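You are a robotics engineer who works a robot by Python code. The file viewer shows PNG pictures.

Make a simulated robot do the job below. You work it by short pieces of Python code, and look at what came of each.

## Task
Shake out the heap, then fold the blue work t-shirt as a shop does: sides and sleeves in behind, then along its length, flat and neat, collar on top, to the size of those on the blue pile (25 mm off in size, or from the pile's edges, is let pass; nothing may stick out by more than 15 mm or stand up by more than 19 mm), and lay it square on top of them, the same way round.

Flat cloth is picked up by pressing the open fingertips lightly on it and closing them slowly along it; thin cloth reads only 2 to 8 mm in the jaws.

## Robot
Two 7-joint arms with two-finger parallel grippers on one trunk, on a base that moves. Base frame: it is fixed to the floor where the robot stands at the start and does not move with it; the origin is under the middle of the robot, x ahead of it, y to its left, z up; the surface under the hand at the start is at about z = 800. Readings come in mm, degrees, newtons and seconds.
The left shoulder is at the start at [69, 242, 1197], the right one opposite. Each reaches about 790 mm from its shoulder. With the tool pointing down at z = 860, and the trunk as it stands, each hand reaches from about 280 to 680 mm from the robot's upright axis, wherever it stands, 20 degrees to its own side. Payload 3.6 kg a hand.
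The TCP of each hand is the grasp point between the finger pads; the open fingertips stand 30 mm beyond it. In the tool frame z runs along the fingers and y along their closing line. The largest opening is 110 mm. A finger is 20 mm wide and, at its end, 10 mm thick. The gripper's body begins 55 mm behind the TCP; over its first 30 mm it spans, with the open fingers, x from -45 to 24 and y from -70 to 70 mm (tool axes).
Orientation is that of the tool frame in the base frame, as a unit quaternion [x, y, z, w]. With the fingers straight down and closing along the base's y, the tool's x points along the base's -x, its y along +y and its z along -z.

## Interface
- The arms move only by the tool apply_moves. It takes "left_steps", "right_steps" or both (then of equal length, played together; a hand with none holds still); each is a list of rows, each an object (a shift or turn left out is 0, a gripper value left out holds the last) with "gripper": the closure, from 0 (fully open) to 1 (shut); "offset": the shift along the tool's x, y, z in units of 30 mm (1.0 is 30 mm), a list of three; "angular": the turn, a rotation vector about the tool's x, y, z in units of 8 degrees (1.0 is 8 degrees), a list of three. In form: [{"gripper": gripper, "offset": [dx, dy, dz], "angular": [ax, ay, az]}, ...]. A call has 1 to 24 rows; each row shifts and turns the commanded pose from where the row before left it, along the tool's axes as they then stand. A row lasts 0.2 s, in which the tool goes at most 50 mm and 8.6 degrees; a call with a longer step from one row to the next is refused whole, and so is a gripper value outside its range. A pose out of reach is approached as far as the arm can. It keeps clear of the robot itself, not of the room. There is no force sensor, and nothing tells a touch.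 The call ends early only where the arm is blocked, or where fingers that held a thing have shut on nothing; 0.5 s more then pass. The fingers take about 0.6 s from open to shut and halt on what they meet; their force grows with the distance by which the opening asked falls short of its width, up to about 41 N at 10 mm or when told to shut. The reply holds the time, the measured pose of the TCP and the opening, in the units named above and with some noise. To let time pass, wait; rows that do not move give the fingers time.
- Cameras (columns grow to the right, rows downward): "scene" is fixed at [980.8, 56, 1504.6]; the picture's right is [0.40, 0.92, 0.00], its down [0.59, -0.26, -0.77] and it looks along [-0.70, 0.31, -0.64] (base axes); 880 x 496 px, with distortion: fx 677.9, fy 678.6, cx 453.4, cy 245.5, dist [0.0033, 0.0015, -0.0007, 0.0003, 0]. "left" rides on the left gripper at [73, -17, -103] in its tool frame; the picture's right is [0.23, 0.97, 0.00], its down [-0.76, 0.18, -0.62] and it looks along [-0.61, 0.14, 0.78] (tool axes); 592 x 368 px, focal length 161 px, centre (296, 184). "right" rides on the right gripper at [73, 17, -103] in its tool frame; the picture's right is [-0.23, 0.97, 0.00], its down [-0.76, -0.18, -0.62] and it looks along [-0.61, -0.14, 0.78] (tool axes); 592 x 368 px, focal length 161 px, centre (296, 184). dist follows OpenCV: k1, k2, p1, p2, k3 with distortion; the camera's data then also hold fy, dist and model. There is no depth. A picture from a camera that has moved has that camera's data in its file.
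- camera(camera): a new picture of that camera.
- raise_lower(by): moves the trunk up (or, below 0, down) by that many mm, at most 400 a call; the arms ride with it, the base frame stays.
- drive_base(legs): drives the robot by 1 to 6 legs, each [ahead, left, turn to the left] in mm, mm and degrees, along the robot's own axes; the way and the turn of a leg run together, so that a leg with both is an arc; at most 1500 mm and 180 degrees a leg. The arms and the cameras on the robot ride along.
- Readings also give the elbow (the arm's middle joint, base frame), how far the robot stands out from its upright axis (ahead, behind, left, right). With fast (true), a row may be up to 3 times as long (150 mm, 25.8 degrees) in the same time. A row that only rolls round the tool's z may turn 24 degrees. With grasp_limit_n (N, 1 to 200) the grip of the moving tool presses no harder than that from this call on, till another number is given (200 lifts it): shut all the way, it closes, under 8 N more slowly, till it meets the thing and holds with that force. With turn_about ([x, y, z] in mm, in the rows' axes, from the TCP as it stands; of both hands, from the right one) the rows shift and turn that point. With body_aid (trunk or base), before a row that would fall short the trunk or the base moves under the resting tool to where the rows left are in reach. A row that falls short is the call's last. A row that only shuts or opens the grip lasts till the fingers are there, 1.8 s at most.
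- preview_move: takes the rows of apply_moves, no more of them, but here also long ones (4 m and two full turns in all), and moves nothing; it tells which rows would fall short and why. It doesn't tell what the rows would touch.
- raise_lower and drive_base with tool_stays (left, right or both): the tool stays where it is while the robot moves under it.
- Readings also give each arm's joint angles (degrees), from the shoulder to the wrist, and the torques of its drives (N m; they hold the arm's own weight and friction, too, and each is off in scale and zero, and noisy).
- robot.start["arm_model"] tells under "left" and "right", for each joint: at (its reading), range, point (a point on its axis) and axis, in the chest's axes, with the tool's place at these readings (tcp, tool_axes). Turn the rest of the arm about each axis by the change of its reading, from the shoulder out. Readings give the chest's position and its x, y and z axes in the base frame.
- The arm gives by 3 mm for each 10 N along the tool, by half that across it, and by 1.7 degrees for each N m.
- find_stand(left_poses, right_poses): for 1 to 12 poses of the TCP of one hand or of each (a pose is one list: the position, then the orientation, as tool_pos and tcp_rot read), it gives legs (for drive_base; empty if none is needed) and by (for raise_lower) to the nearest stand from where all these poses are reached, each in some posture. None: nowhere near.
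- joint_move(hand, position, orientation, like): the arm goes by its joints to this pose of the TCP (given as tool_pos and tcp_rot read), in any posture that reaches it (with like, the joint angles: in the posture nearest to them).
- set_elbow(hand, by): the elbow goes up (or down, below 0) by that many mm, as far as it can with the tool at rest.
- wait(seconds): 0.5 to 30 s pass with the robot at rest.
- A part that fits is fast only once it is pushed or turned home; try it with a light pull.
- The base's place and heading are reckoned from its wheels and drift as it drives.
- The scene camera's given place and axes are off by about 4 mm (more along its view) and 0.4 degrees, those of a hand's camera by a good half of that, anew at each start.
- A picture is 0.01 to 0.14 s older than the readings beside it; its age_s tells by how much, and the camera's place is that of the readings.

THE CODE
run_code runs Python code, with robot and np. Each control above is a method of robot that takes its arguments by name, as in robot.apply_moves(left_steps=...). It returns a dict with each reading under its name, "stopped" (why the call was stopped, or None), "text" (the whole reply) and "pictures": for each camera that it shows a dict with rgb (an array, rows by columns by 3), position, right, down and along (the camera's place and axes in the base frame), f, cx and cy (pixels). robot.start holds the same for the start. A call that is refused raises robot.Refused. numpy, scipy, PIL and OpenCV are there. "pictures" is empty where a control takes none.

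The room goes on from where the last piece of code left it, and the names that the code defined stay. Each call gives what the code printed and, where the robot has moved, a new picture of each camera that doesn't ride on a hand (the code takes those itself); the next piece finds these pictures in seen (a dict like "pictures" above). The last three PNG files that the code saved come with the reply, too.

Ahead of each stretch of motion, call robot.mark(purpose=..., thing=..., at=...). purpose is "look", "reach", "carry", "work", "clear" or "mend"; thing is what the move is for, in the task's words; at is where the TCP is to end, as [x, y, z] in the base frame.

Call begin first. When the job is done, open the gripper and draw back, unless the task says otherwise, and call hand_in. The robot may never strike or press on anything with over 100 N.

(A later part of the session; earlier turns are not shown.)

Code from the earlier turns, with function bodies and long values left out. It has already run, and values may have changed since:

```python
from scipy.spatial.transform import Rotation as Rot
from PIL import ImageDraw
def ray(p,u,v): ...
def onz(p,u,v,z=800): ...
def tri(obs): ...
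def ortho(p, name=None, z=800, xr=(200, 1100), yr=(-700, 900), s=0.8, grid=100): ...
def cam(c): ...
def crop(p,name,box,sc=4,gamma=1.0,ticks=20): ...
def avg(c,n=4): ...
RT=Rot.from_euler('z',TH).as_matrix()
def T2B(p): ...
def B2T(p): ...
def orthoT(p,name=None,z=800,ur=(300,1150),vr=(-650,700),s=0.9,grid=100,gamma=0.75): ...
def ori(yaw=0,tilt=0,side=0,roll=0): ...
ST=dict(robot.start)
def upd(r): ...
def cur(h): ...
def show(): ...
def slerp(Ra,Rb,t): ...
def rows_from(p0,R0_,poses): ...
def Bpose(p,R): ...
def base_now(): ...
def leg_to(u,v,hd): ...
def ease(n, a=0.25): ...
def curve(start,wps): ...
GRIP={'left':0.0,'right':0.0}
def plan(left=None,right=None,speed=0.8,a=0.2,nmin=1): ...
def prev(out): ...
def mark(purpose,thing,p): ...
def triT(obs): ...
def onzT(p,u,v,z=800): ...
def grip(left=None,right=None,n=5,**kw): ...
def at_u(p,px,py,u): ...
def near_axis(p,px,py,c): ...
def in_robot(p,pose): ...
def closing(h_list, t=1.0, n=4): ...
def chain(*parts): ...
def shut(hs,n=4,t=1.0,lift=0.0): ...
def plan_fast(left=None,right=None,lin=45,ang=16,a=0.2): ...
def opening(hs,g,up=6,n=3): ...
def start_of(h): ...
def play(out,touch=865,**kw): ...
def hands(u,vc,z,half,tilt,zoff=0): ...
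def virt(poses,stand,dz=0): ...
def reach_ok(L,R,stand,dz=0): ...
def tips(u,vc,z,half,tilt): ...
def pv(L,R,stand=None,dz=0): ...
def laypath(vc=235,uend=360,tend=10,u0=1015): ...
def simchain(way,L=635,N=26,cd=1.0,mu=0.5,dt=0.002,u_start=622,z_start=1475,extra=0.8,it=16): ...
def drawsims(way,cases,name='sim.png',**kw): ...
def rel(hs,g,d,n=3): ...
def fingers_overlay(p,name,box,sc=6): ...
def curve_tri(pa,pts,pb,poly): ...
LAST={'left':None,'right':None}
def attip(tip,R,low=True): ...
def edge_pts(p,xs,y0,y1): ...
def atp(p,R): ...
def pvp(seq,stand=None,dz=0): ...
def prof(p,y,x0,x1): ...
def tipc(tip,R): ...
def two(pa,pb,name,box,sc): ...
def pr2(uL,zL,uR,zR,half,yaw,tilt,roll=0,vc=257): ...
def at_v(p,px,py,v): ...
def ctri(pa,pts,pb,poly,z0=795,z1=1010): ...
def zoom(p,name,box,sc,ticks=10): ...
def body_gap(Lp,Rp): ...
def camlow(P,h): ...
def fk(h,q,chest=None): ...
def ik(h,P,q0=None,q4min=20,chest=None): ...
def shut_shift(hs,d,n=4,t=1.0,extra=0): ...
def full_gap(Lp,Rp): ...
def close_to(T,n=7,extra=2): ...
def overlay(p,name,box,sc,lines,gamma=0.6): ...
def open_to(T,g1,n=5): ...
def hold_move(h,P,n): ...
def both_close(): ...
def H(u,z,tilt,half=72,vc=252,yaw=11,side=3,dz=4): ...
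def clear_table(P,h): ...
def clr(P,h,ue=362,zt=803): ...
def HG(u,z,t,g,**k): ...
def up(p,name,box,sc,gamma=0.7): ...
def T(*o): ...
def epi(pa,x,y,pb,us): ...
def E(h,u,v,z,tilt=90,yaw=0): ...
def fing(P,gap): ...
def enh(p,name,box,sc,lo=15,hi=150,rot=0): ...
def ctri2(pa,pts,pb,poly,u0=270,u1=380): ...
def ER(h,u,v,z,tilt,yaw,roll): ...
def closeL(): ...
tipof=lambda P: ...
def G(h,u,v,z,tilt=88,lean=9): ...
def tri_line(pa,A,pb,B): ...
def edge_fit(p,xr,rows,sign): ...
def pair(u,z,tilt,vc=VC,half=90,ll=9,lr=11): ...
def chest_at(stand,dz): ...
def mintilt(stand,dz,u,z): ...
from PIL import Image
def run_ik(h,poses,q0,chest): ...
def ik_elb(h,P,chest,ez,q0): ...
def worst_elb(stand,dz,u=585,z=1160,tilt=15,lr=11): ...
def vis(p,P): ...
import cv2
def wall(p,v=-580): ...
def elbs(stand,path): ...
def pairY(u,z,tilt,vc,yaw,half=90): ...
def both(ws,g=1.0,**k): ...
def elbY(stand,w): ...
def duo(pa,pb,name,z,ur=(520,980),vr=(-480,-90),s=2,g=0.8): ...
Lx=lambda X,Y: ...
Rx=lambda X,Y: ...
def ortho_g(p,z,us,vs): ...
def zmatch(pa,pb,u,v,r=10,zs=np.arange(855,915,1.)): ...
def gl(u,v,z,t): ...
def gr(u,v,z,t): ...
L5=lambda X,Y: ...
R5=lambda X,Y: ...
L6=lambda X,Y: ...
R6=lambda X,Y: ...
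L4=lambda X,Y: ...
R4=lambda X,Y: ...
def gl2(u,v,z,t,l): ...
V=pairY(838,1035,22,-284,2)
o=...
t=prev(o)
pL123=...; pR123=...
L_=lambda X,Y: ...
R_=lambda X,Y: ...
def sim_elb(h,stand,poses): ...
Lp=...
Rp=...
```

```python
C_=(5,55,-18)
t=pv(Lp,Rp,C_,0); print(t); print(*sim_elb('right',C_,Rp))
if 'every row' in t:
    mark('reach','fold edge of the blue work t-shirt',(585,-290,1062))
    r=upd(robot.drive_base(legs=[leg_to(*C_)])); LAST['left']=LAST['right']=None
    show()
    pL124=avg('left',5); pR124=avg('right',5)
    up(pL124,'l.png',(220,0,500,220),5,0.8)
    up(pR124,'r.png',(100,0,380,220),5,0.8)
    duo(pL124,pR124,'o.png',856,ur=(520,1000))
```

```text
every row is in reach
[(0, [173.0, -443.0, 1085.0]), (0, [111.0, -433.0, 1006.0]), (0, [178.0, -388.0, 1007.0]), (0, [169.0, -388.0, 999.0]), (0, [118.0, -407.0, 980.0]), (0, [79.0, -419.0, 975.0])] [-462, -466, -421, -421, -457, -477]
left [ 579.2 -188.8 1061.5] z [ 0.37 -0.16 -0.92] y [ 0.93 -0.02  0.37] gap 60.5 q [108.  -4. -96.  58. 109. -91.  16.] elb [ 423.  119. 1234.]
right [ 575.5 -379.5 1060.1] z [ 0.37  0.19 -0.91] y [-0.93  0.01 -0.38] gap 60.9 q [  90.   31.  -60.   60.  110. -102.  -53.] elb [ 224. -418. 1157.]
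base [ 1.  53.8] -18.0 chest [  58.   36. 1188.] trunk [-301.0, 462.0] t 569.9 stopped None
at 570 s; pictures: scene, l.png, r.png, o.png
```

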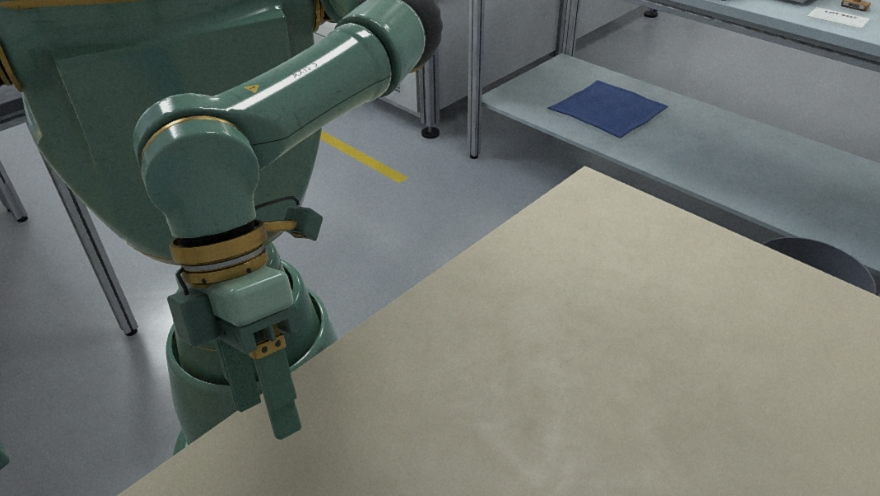

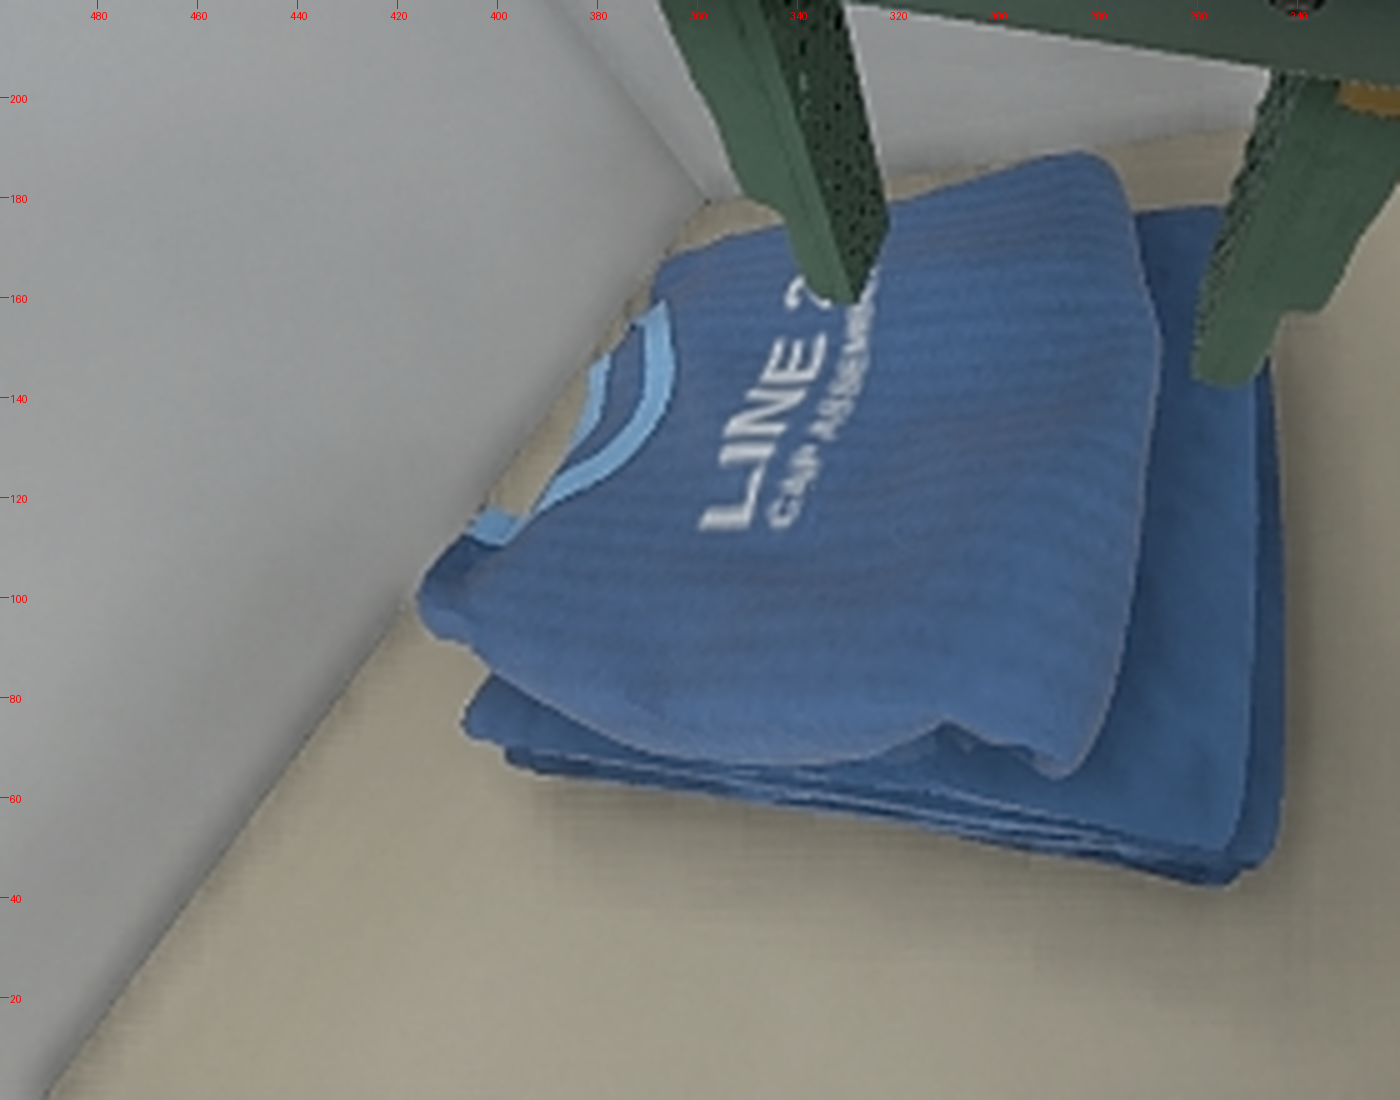

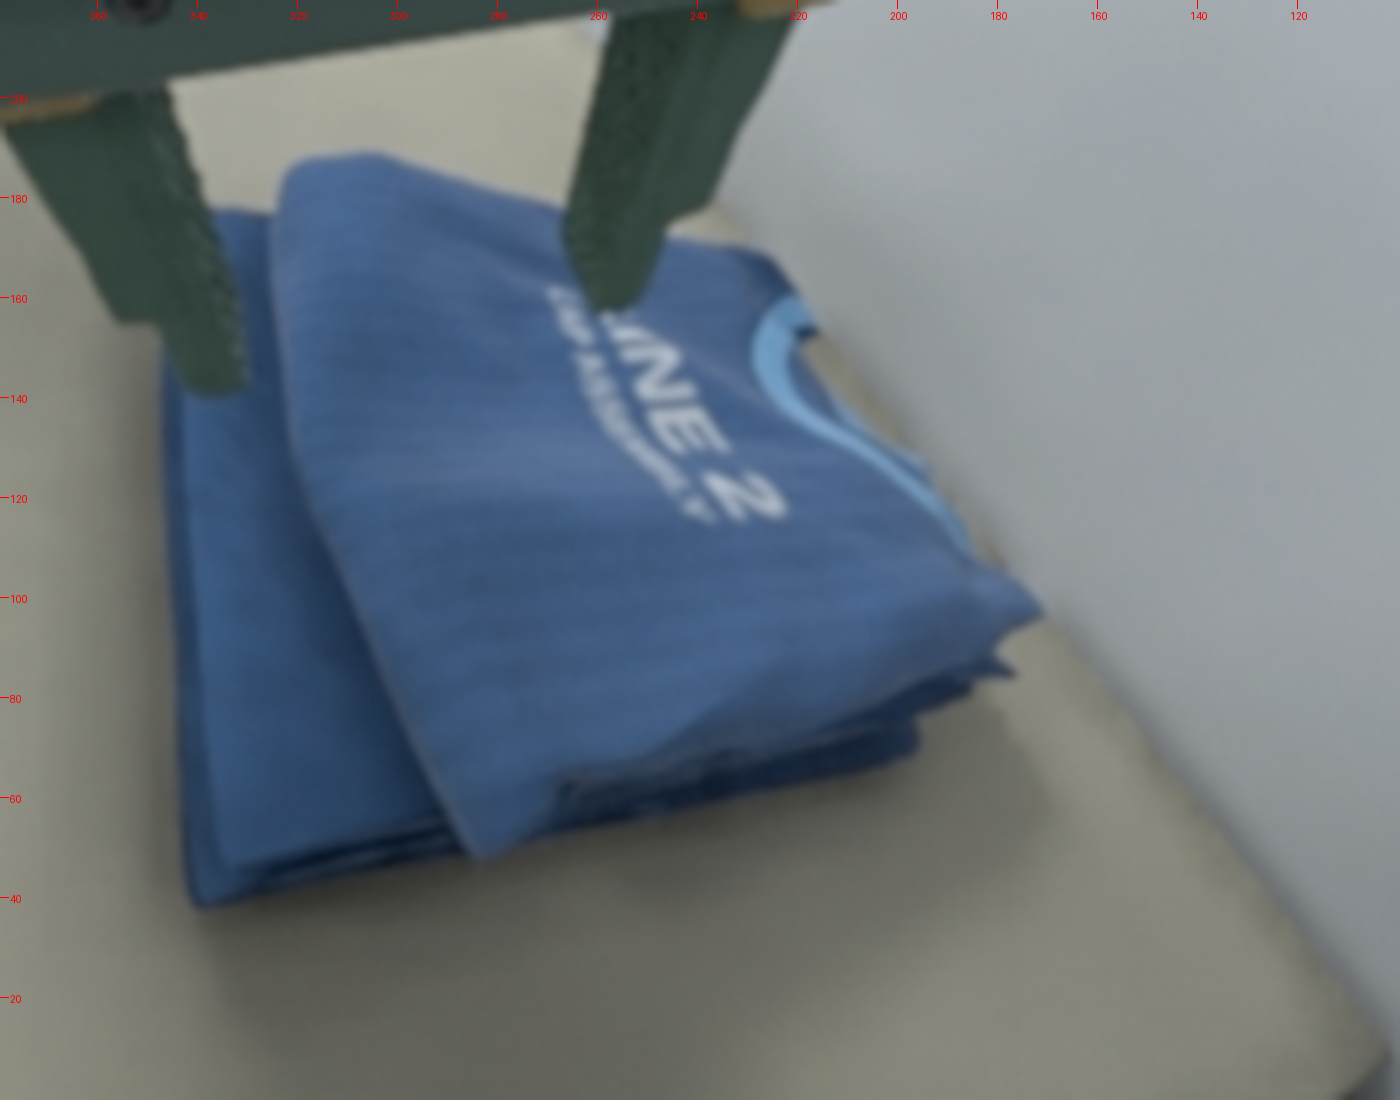

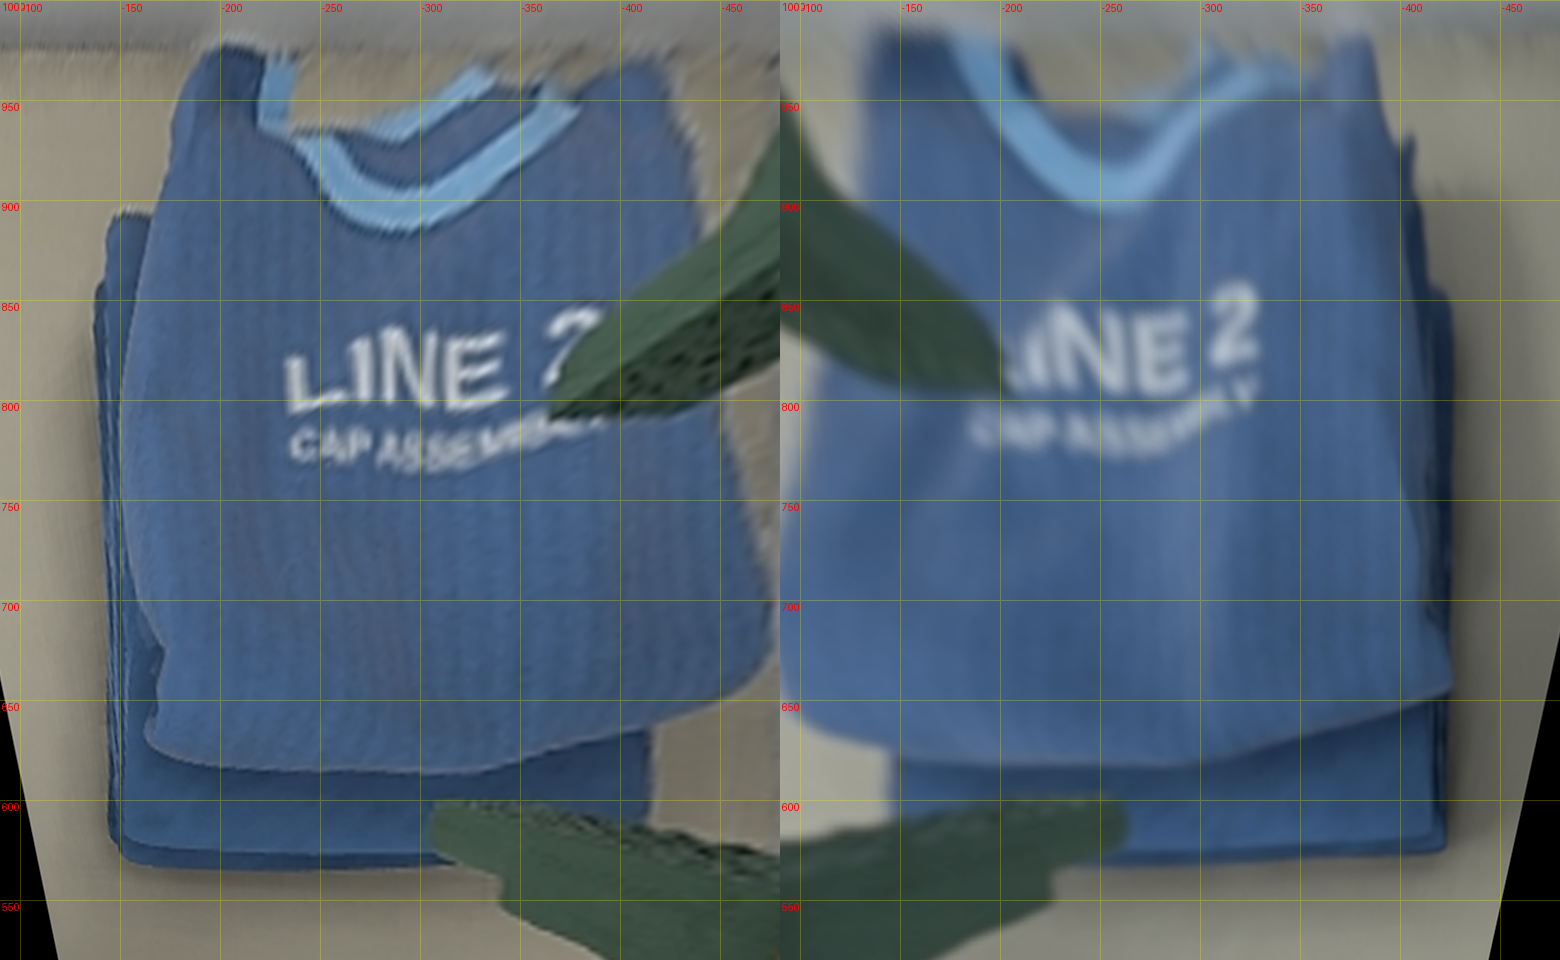

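```python
mark('reach','fold edge of the blue work t-shirt',(560,-290,920))
o=plan(left=[(*gl(575,-200,975,46),0.42),(*gl(580,-203,910,68),0.38)],right=[(*gr(585,-376,975,46),0.42),(*gr(598,-380,910,68),0.38)],speed=0.7)
t=prev(o); print(len(o['left']),t)
def tipcorners(P,gap):
    return np.array([P[0]+P[1]@np.array([x,s*(gap/2+y),30]) for s in(-1,1) for y in(0,10) for x in(-10,10)])
print(tipcorners(gl(580,-203,910,68),68).round()); print(full_gap(gl(580,-203,910,68),gr(598,-380,910,68)))
if 'every row' in t:
    play(o,touch=0); show()
    pL125=avg('left',5); pR125=avg('right',5)
    up(pL125,'l.png',(130,30,450,260),4.4,0.8)
    up(pR125,'r.png',(142,30,462,260),4.4,0.8)
```

```text
8 every row is in reach
[[ 566. -213.  879.]
 [ 569. -193.  878.]
 [ 562. -213.  870.]
 [ 565. -193.  869.]
 [ 591. -213.  942.]
 [ 594. -193.  941.]
 [ 595. -213.  951.]
 [ 598. -193.  950.]]
61.0
right off by [-0.5  0.4  2.3]
left [ 550.7 -198.7  921.9] z [ 0.92 -0.14 -0.37] y [0.37 0.   0.93] gap 66.8 q [  92.  -14. -121.   70.   55.  -98.   63.] elb [ 397.   79. 1135.]
right [ 570.  -384.3  923.4] z [ 0.92  0.16 -0.37] y [-0.38  0.   -0.93] gap 66.8 q [ 50.  43. -50.  83.  62. -24. -79.] elb [ 108. -441. 1016.]
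base [ 0.9 53.8] -18.0 chest [  56.   37. 1188.] trunk [-301.0, 462.0] t 572.7 stopped None
at 573 s; pictures: scene, l.png, r.png
```

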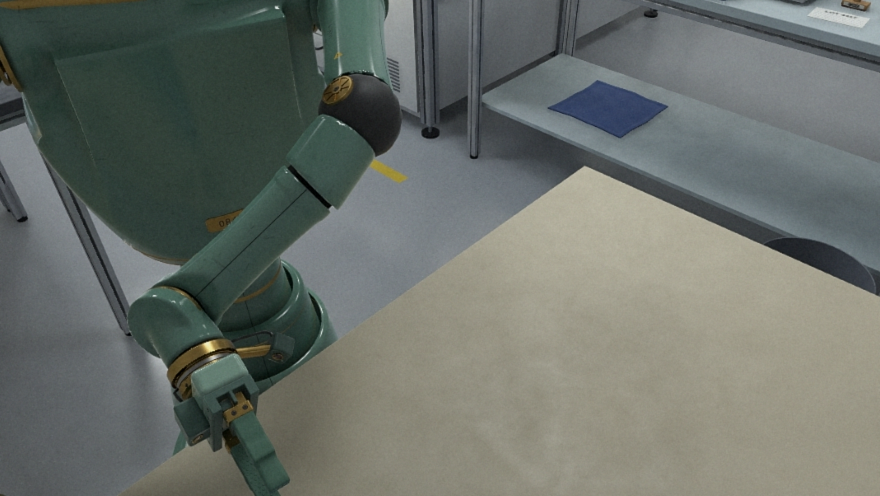

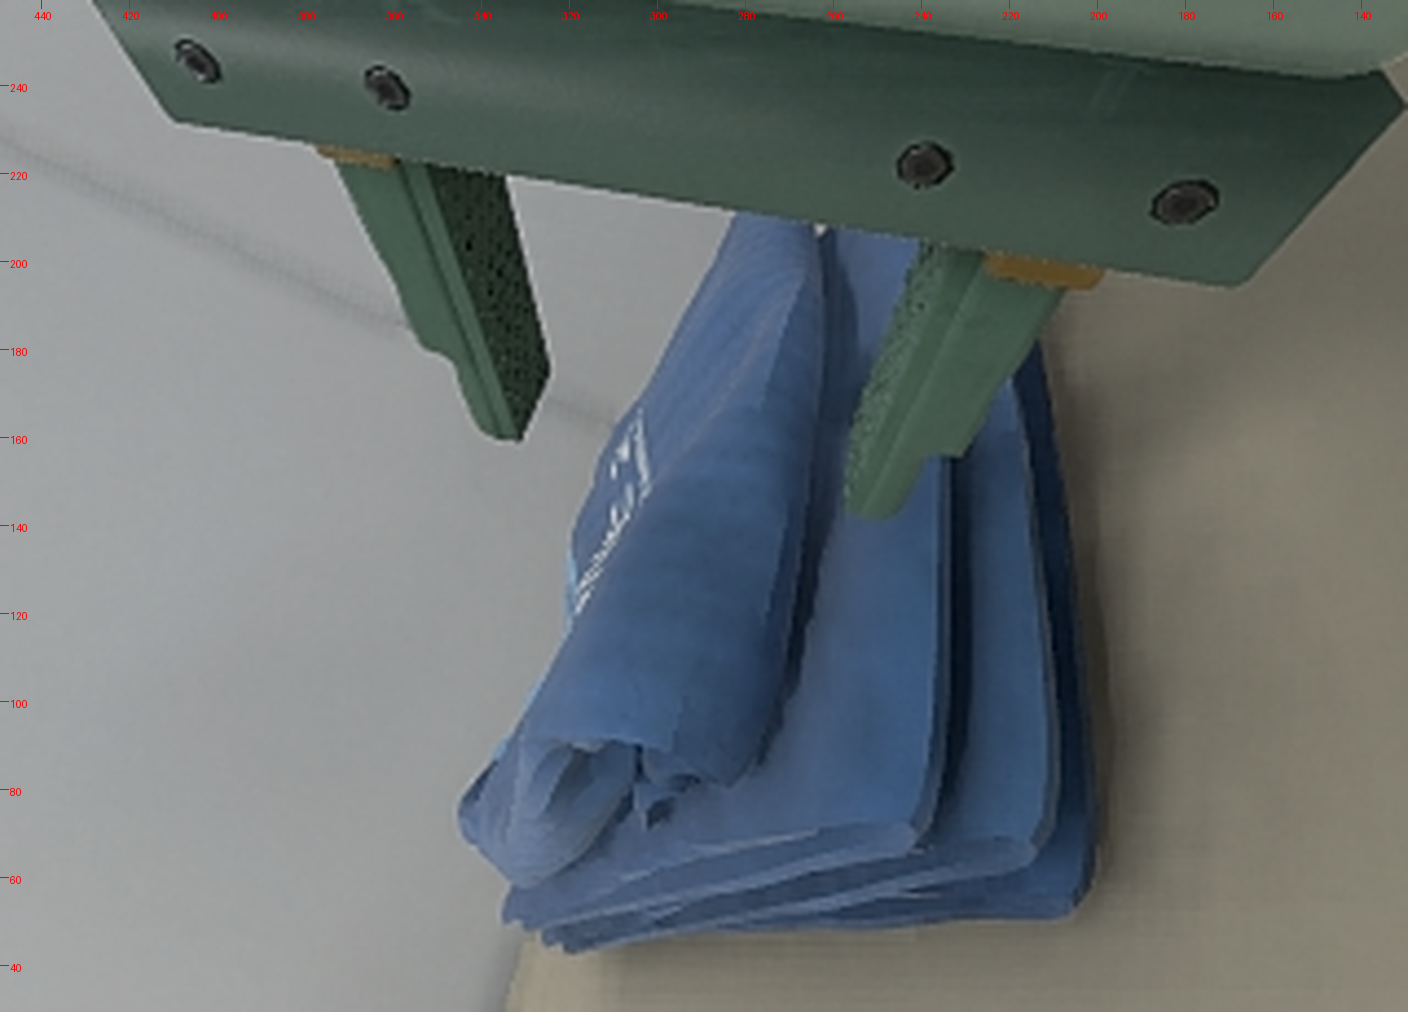

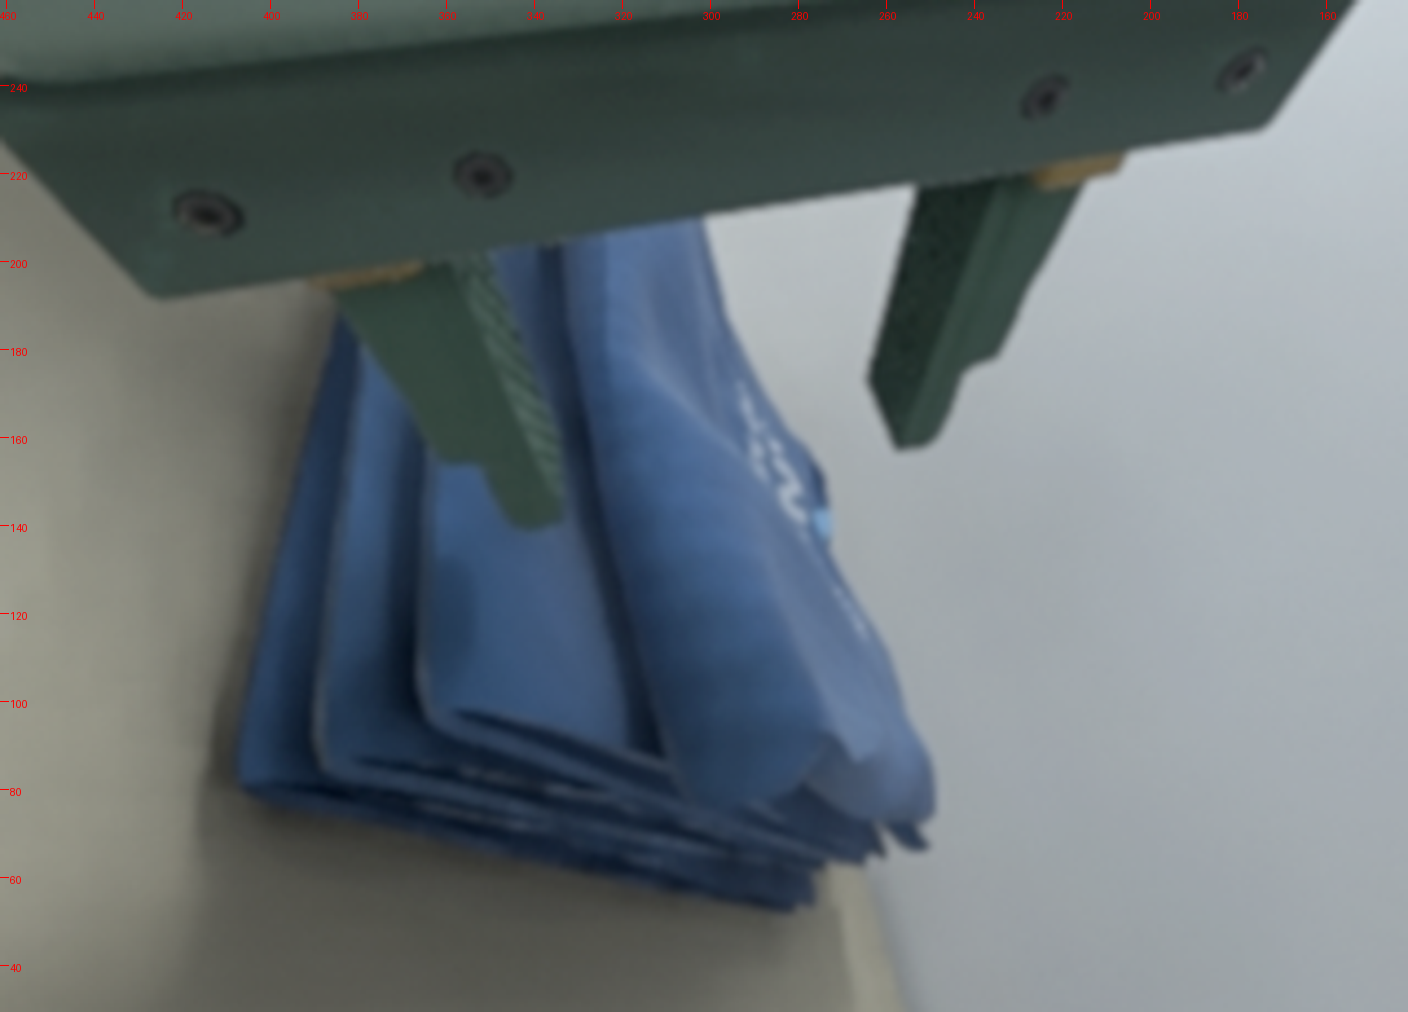

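```python
def upright(p,target,f=900,w=1100,h=600,gamma=0.75,marks=()):
    o=B2T(p['position']); a=np.array(target,float)-o; a/=np.linalg.norm(a); r=np.cross(a,[0,0,1.]); r/=np.linalg.norm(r); d=np.cross(a,r)
    X,Y=np.meshgrid(np.arange(w)-w/2,np.arange(h)-h/2); D=(a+X[...,None]/f*r+Y[...,None]/f*d)@RT.T
    z=D@np.array(p['along']); x=p['cx']+p['f']*(D@np.array(p['right']))/z; y=p['cy']+p['f']*(D@np.array(p['down']))/z
    im=cv2.remap(p['rgb'].astype('f'),x.astype('f'),y.astype('f'),cv2.INTER_CUBIC); im=(np.clip(im/255,0,1)**gamma*255).astype(np.uint8)
    im=Image.fromarray(im); dr=ImageDraw.Draw(im)
    def pj(P): q=np.array(P,float)-o; return (w/2+f*(q@r)/(q@a),h/2+f*(q@d)/(q@a))
    for pts,col in marks: dr.line([pj(P) for P in pts],fill=col,width=1)
    def back(X,Y):
        Dd=(a+(X-w/2)/f*r+(Y-h/2)/f*d)@RT.T; zz=Dd@np.array(p['along'])
        return (p,p['cx']+p['f']*(Dd@np.array(p['right']))/zz,p['cy']+p['f']*(Dd@np.array(p['down']))/zz)
    return im,back
a,bL=upright(pL125,(660,-250,870),f=900,w=1300,h=620); b,bR=upright(pR125,(680,-330,870),f=900,w=1300,h=620)
a.save('l.png'); b.save('r.png'); print(B2T(pL125['position']).round(),B2T(pR125['position']).round())
```

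```text
[ 459. -112.  941.] [ 481. -473.  942.]
at 573 s; pictures: l.png, r.png
```

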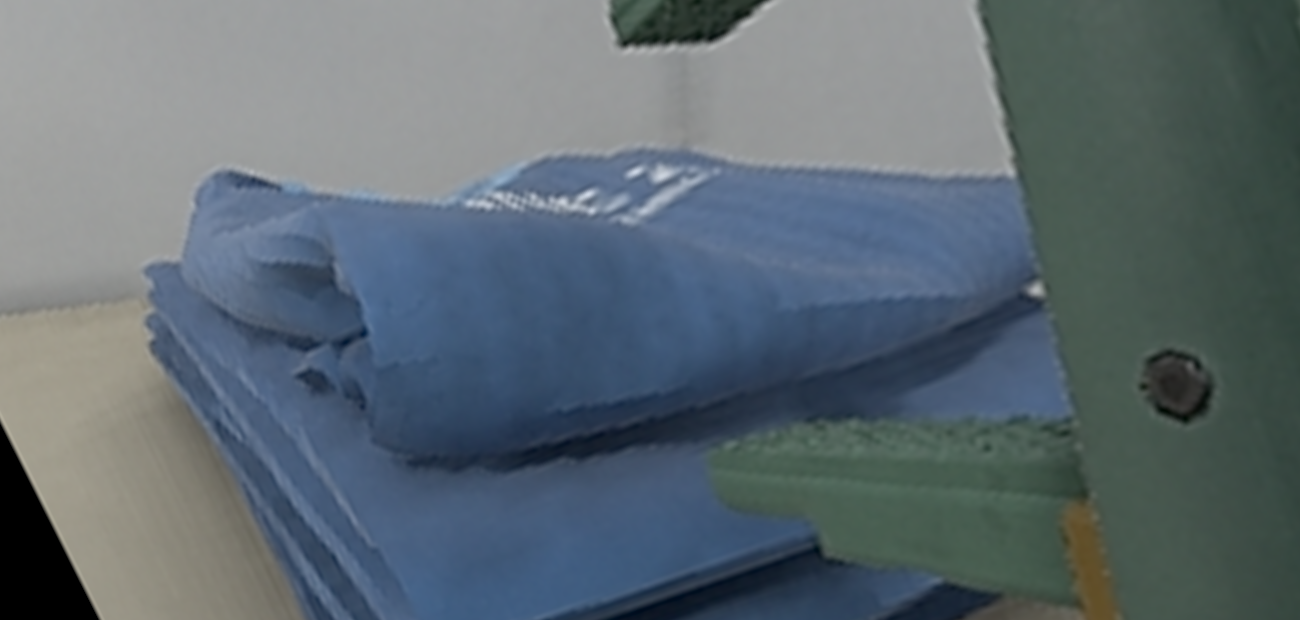

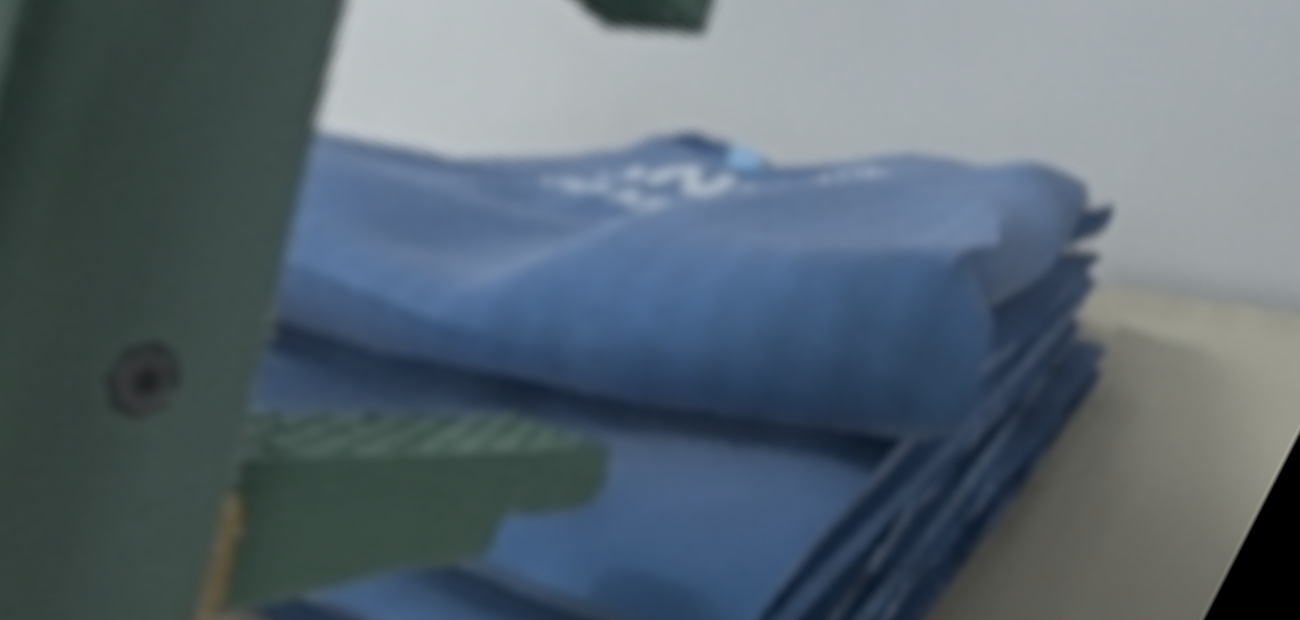

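```python
L4_=lambda X,Y:(pL124,500-X/5-.5,220-Y/5-.5); R4_=lambda X,Y:(pR124,380-X/5-.5,220-Y/5-.5)
L5_=lambda X,Y:(pL125,450-X/4.4-.5,260-Y/4.4-.5); R5_=lambda X,Y:(pR125,462-X/4.4-.5,260-Y/4.4-.5)
print('L kink',T(L4_(945,720),bL(328,207)),'L corner low',T(L4_(1060,778),bL(375,440)),T(L4_(1060,778),bL(372,365)))
print('pile top near L',T(L4_(1232,848),L5_(920,825)),'2nd',T(L4_(1270,860),L5_(1045,845)))
print('pile top near R',T(R4_(232,862),R5_(435,715)))
print('R kink',T(R4_(562,775),bR(975,250)),'R corner',T(R4_(480,857),bR(985,330)),T(R4_(480,857),bR(950,432)))
for nm,b_,xy,us in [('L top',bL,(400,202),(640,650,660)),('L top',bL,(600,220),(640,650,660)),('L low',bL,(480,465),(620,630)),('mid crease',bL,(790,305),(612,620)),('R top',bR,(850,250),(660,670,680)),('R top',bR,(700,200),(680,720,760)),('R low',bR,(800,420),(640,650)),('hump',bR,(920,155),(740,800,860)),('hump',bL,(660,148),(760,800,860)),('Lsh',bL,(225,170),(920,935))]:
    print(nm,[at_u(*b_(*xy),u).tolist() for u in us])
```

```text
L kink ([648.0, -160.0, 909.0], [1.2, 1.2]) L corner low ([629.0, -161.0, 864.0], [0.4, 0.4]) ([622.0, -158.0, 883.0], [1.8, 1.8])
pile top near L ([582.0, -154.0, 848.0], [0.7, 0.7]) 2nd ([575.0, -156.0, 827.0], [0.9, 0.9])
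pile top near R ([587.0, -414.0, 850.0], [0.8, 0.8])
R kink ([666.0, -421.0, 902.0], [0.9, 0.9]) R corner ([641.0, -432.0, 893.0], [0.2, 0.2]) ([653.0, -426.0, 867.0], [1.5, 1.5])
L top [[640.0, -174.0, 910.0], [650.0, -177.0, 909.0], [660.0, -181.0, 907.0]]
L top [[640.0, -222.0, 902.0], [650.0, -228.0, 900.0], [660.0, -234.0, 897.0]]
L low [[620.0, -180.0, 857.0], [630.0, -184.0, 852.0]]
mid crease [[612.0, -258.0, 881.0], [620.0, -266.0, 878.0]]
R top [[660.0, -397.0, 900.0], [670.0, -393.0, 897.0], [680.0, -389.0, 895.0]]
R top [[680.0, -346.0, 903.0], [720.0, -321.0, 895.0], [760.0, -295.0, 887.0]]
R low [[640.0, -397.0, 867.0], [650.0, -392.0, 862.0]]
hump [[740.0, -383.0, 912.0], [800.0, -362.0, 904.0], [860.0, -342.0, 897.0]]
hump [[760.0, -324.0, 902.0], [800.0, -352.0, 897.0], [860.0, -394.0, 890.0]]
Lsh [[920.0, -187.0, 886.0], [935.0, -189.0, 885.0]]
at 573 s; pictures: none, as the robot has not moved
```

```python
def low(h,u,v,zb,t,gap,ln):
    """pose with the lower fingertip's pad corner at u and its lowest corner at zb"""
    P=G(h,u,v,900,t,ln); c=tipcorners(P,gap); lo=c[np.argsort(c[:,2])[:4]]; pad=lo[np.argsort(lo[:,2])[2:]].mean(0)
    return (P[0]+[u-pad[0],0,zb-lo[:,2].min()],P[1])
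mark('reach','fold corners of the blue work t-shirt',(635,-292,902))
o=plan(left=[(*low('left',605,-182,857,66,62,6),0.43),(*low('left',643,-180,853,66,62,6),0.43)],
       right=[(*low('right',625,-400,857,66,62,6),0.43),(*low('right',662,-402,853.5,66,62,6),0.43)],speed=0.3)
t=prev(o); print(len(o['left']),t)
if 'every row' in t:
    play(o,touch=0); show()
    pL126=avg('left',5); pR126=avg('right',5)
    a,_=upright(pL126,(650,-200,880),f=700,w=1200,h=700); b,_=upright(pR126,(670,-385,880),f=700,w=1200,h=700)
    a.save('l.png'); b.save('r.png')
```

```text
6 every row is in reach
right off by [-1.   0.3  1.9]
left [ 628.  -177.   903.4] z [ 0.91 -0.11 -0.4 ] y [0.41 0.   0.91] gap 63.7 q [  87.  -10. -118.   56.   46.  -82.   49.] elb [ 404.   96. 1112.]
right [ 646.4 -404.8  905.4] z [ 0.91  0.1  -0.4 ] y [-0.4  -0.   -0.92] gap 62.6 q [  64.   30.  -58.   54.   84.  -20. -105.] elb [ 190. -400. 1036.]
base [ 0.9 53.8] -18.0 chest [  55.   37. 1187.] trunk [-301.0, 462.0] t 574.9 stopped None
at 575 s; pictures: scene, l.png, r.png
```

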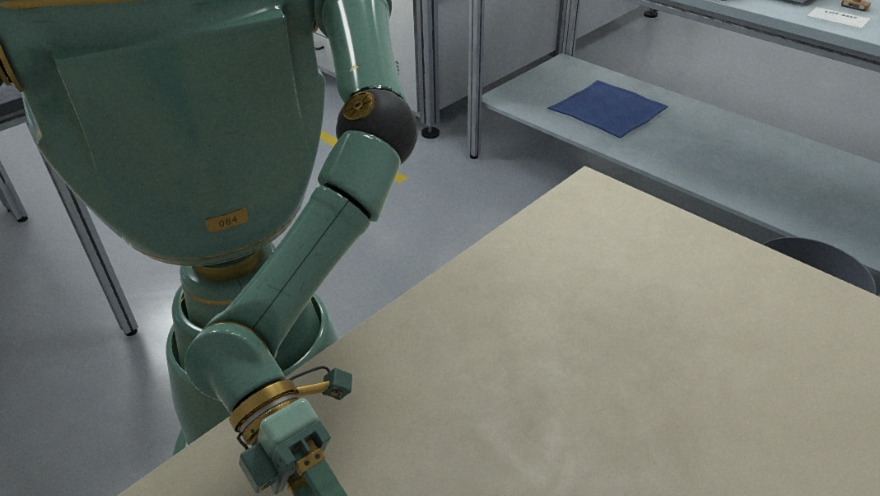

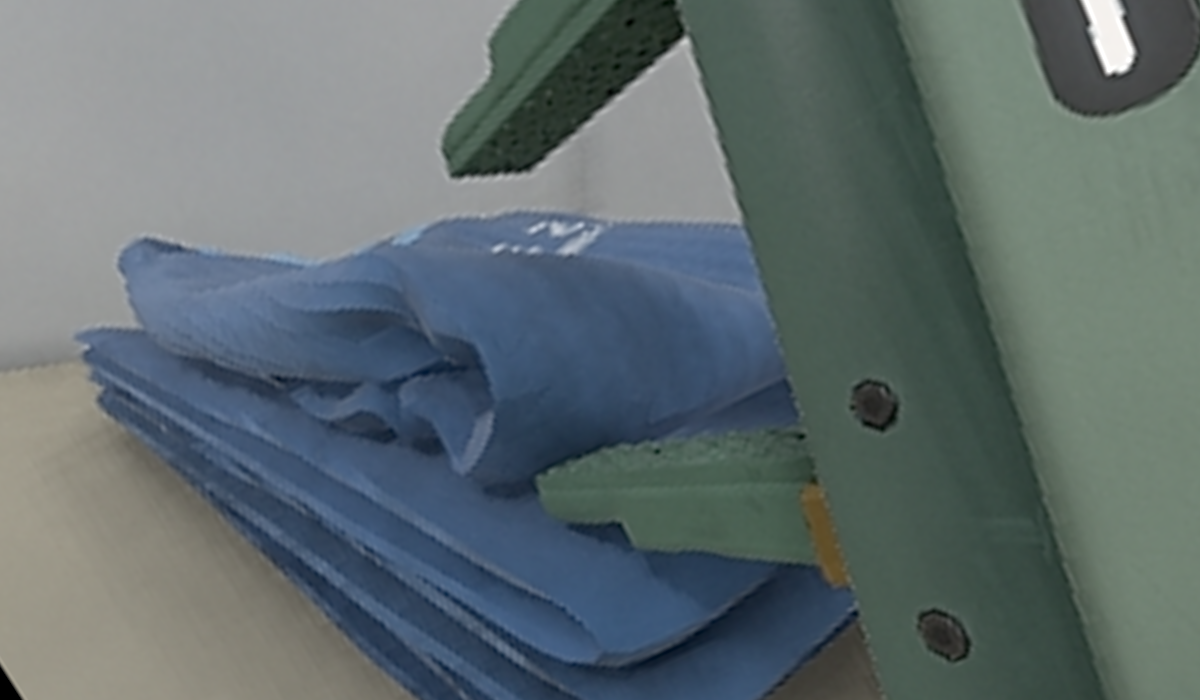

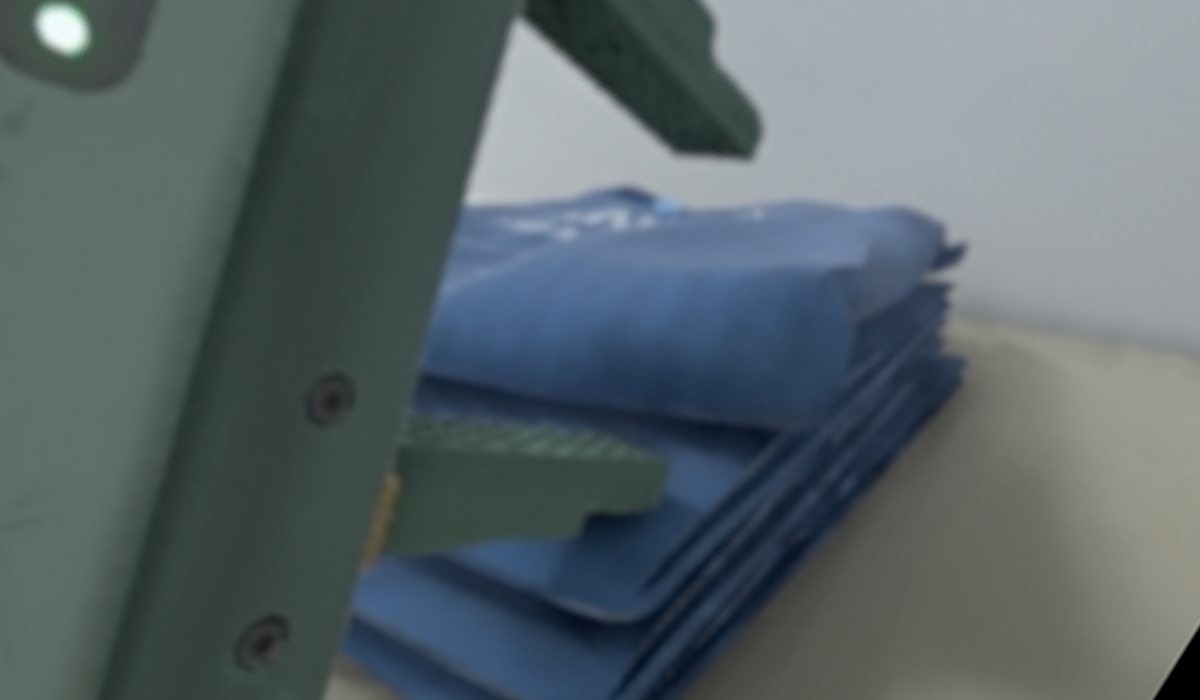

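```python
cl=tipcorners(cur('left'),63.7); cr=tipcorners(cur('right'),62.6)
print(cl.round().tolist()); print(cr.round().tolist())
mk=lambda c:[([c[0],c[1],c[3],c[2],c[0]],(255,0,0)),([c[4],c[5],c[7],c[6],c[4]],(255,0,0))]
a,bL6=upright(pL126,(650,-200,880),f=700,w=1200,h=700,marks=mk(cl)); b,bR6=upright(pR126,(670,-385,880),f=700,w=1200,h=700,marks=mk(cr))
a.save('l.png'); b.save('r.png')
print('R kink',T(bR(975,250),bR6(838,268),R4_(562,775)),'R low corner',T(bR(950,432),bR6(815,428),R4_(480,857)))
print('pile near R',T(R4_(232,862),R5_(435,715),bR6(625,620)))
print('L kink',T(bL(328,207),bL6(385,248),L4_(945,720)),'pile near L',T(L4_(1232,848),L5_(920,825),bL6(600,660)))
```

```text
[[641.0, -190.0, 863.0], [643.0, -170.0, 862.0], [637.0, -190.0, 854.0], [639.0, -170.0, 853.0], [667.0, -190.0, 921.0], [669.0, -170.0, 920.0], [671.0, -190.0, 930.0], [673.0, -170.0, 929.0]]
[[685.0, -392.0, 922.0], [687.0, -412.0, 922.0], [689.0, -392.0, 932.0], [691.0, -412.0, 931.0], [660.0, -392.0, 865.0], [662.0, -412.0, 864.0], [656.0, -392.0, 856.0], [658.0, -412.0, 855.0]]
R kink ([669.0, -427.0, 903.0], [5.6, 12.8, 7.3]) R low corner ([653.0, -432.0, 874.0], [9.7, 14.3, 4.9])
pile near R ([596.0, -423.0, 858.0], [12.9, 13.8, 26.0])
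L kink ([651.0, -157.0, 908.0], [4.7, 7.3, 3.0]) pile near L ([586.0, -152.0, 852.0], [5.1, 5.8, 10.2])
at 575 s; pictures: l.png, r.png
```

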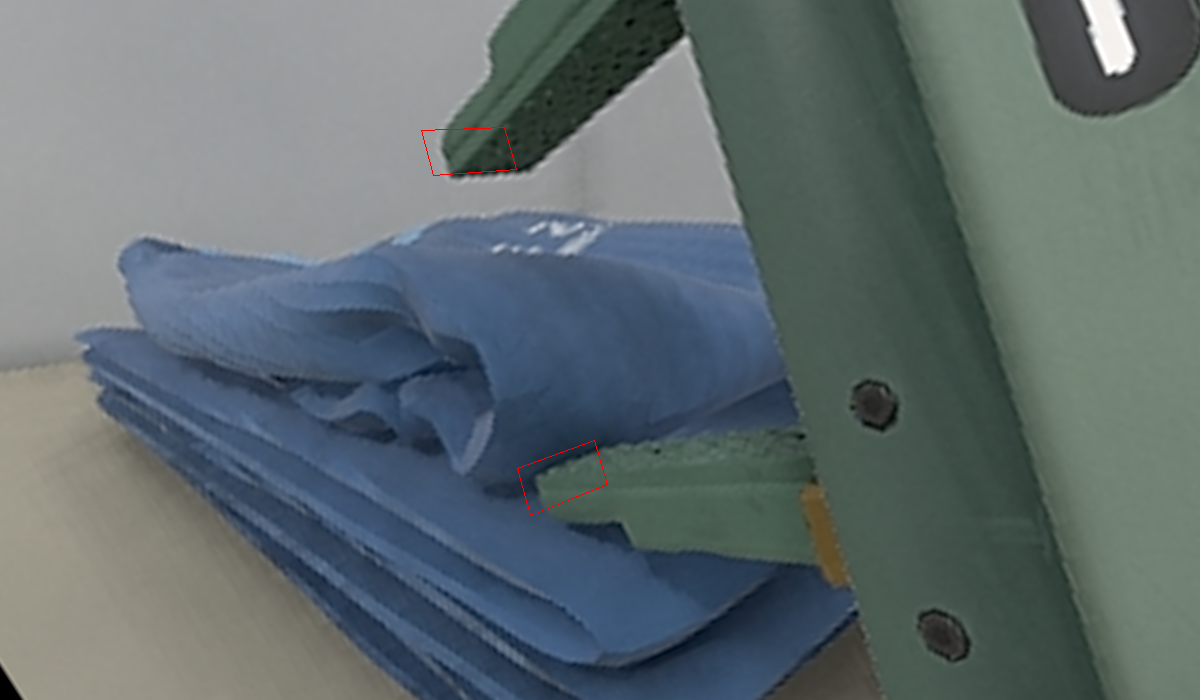

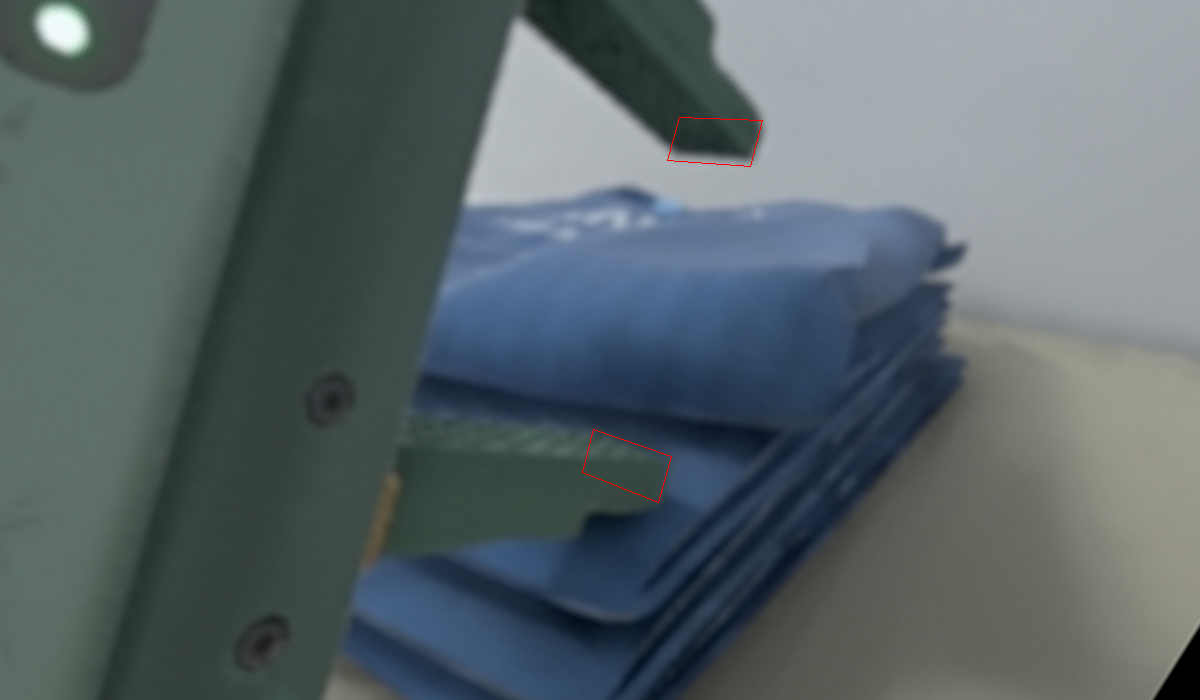

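```python
print('near R now',onzT(*bR6(625,620),850).round(),'before',onzT(*R5_(435,715),850).round())
print('near L now',onzT(*bL6(600,660),848).round(),'before',onzT(*L5_(920,825),848).round())
print('far L now',onzT(*bL6(78,335),855).round(),'before',onzT(*bL(145,268),855).round())
print('far R bottom now',onzT(*bR6(963,378),805).round(),'before',onzT(*bR(1100,372),805).round())
print('R kink now',onzT(*bR6(838,268),902).round(),'L kink now',onzT(*bL6(385,248),909).round())
up(pL126,'l.png',(130,0,450,260),4.2,0.75)
up(pR126,'r.png',(142,0,462,260),4.2,0.75)
print(ST['right_joint torques'],ST['left_joint torques'])
```

```text
near R now [ 631. -426.  850.] before [ 588. -415.  850.]
near L now [ 602. -156.  848.] before [ 582. -153.  848.]
far L now [ 865. -122.  855.] before [ 870. -144.  855.]
far R bottom now [ 937. -401.  805.] before [ 896. -417.  805.]
R kink now [ 692. -431.  902.] L kink now [ 649. -148.  909.]
[16.96, 1.97, 2.71, 3.0, -0.21, 0.31, 0.1] [16.91, -1.48, 5.59, -1.38, -0.73, -0.56, -0.06]
at 575 s; pictures: l.png, r.png
```

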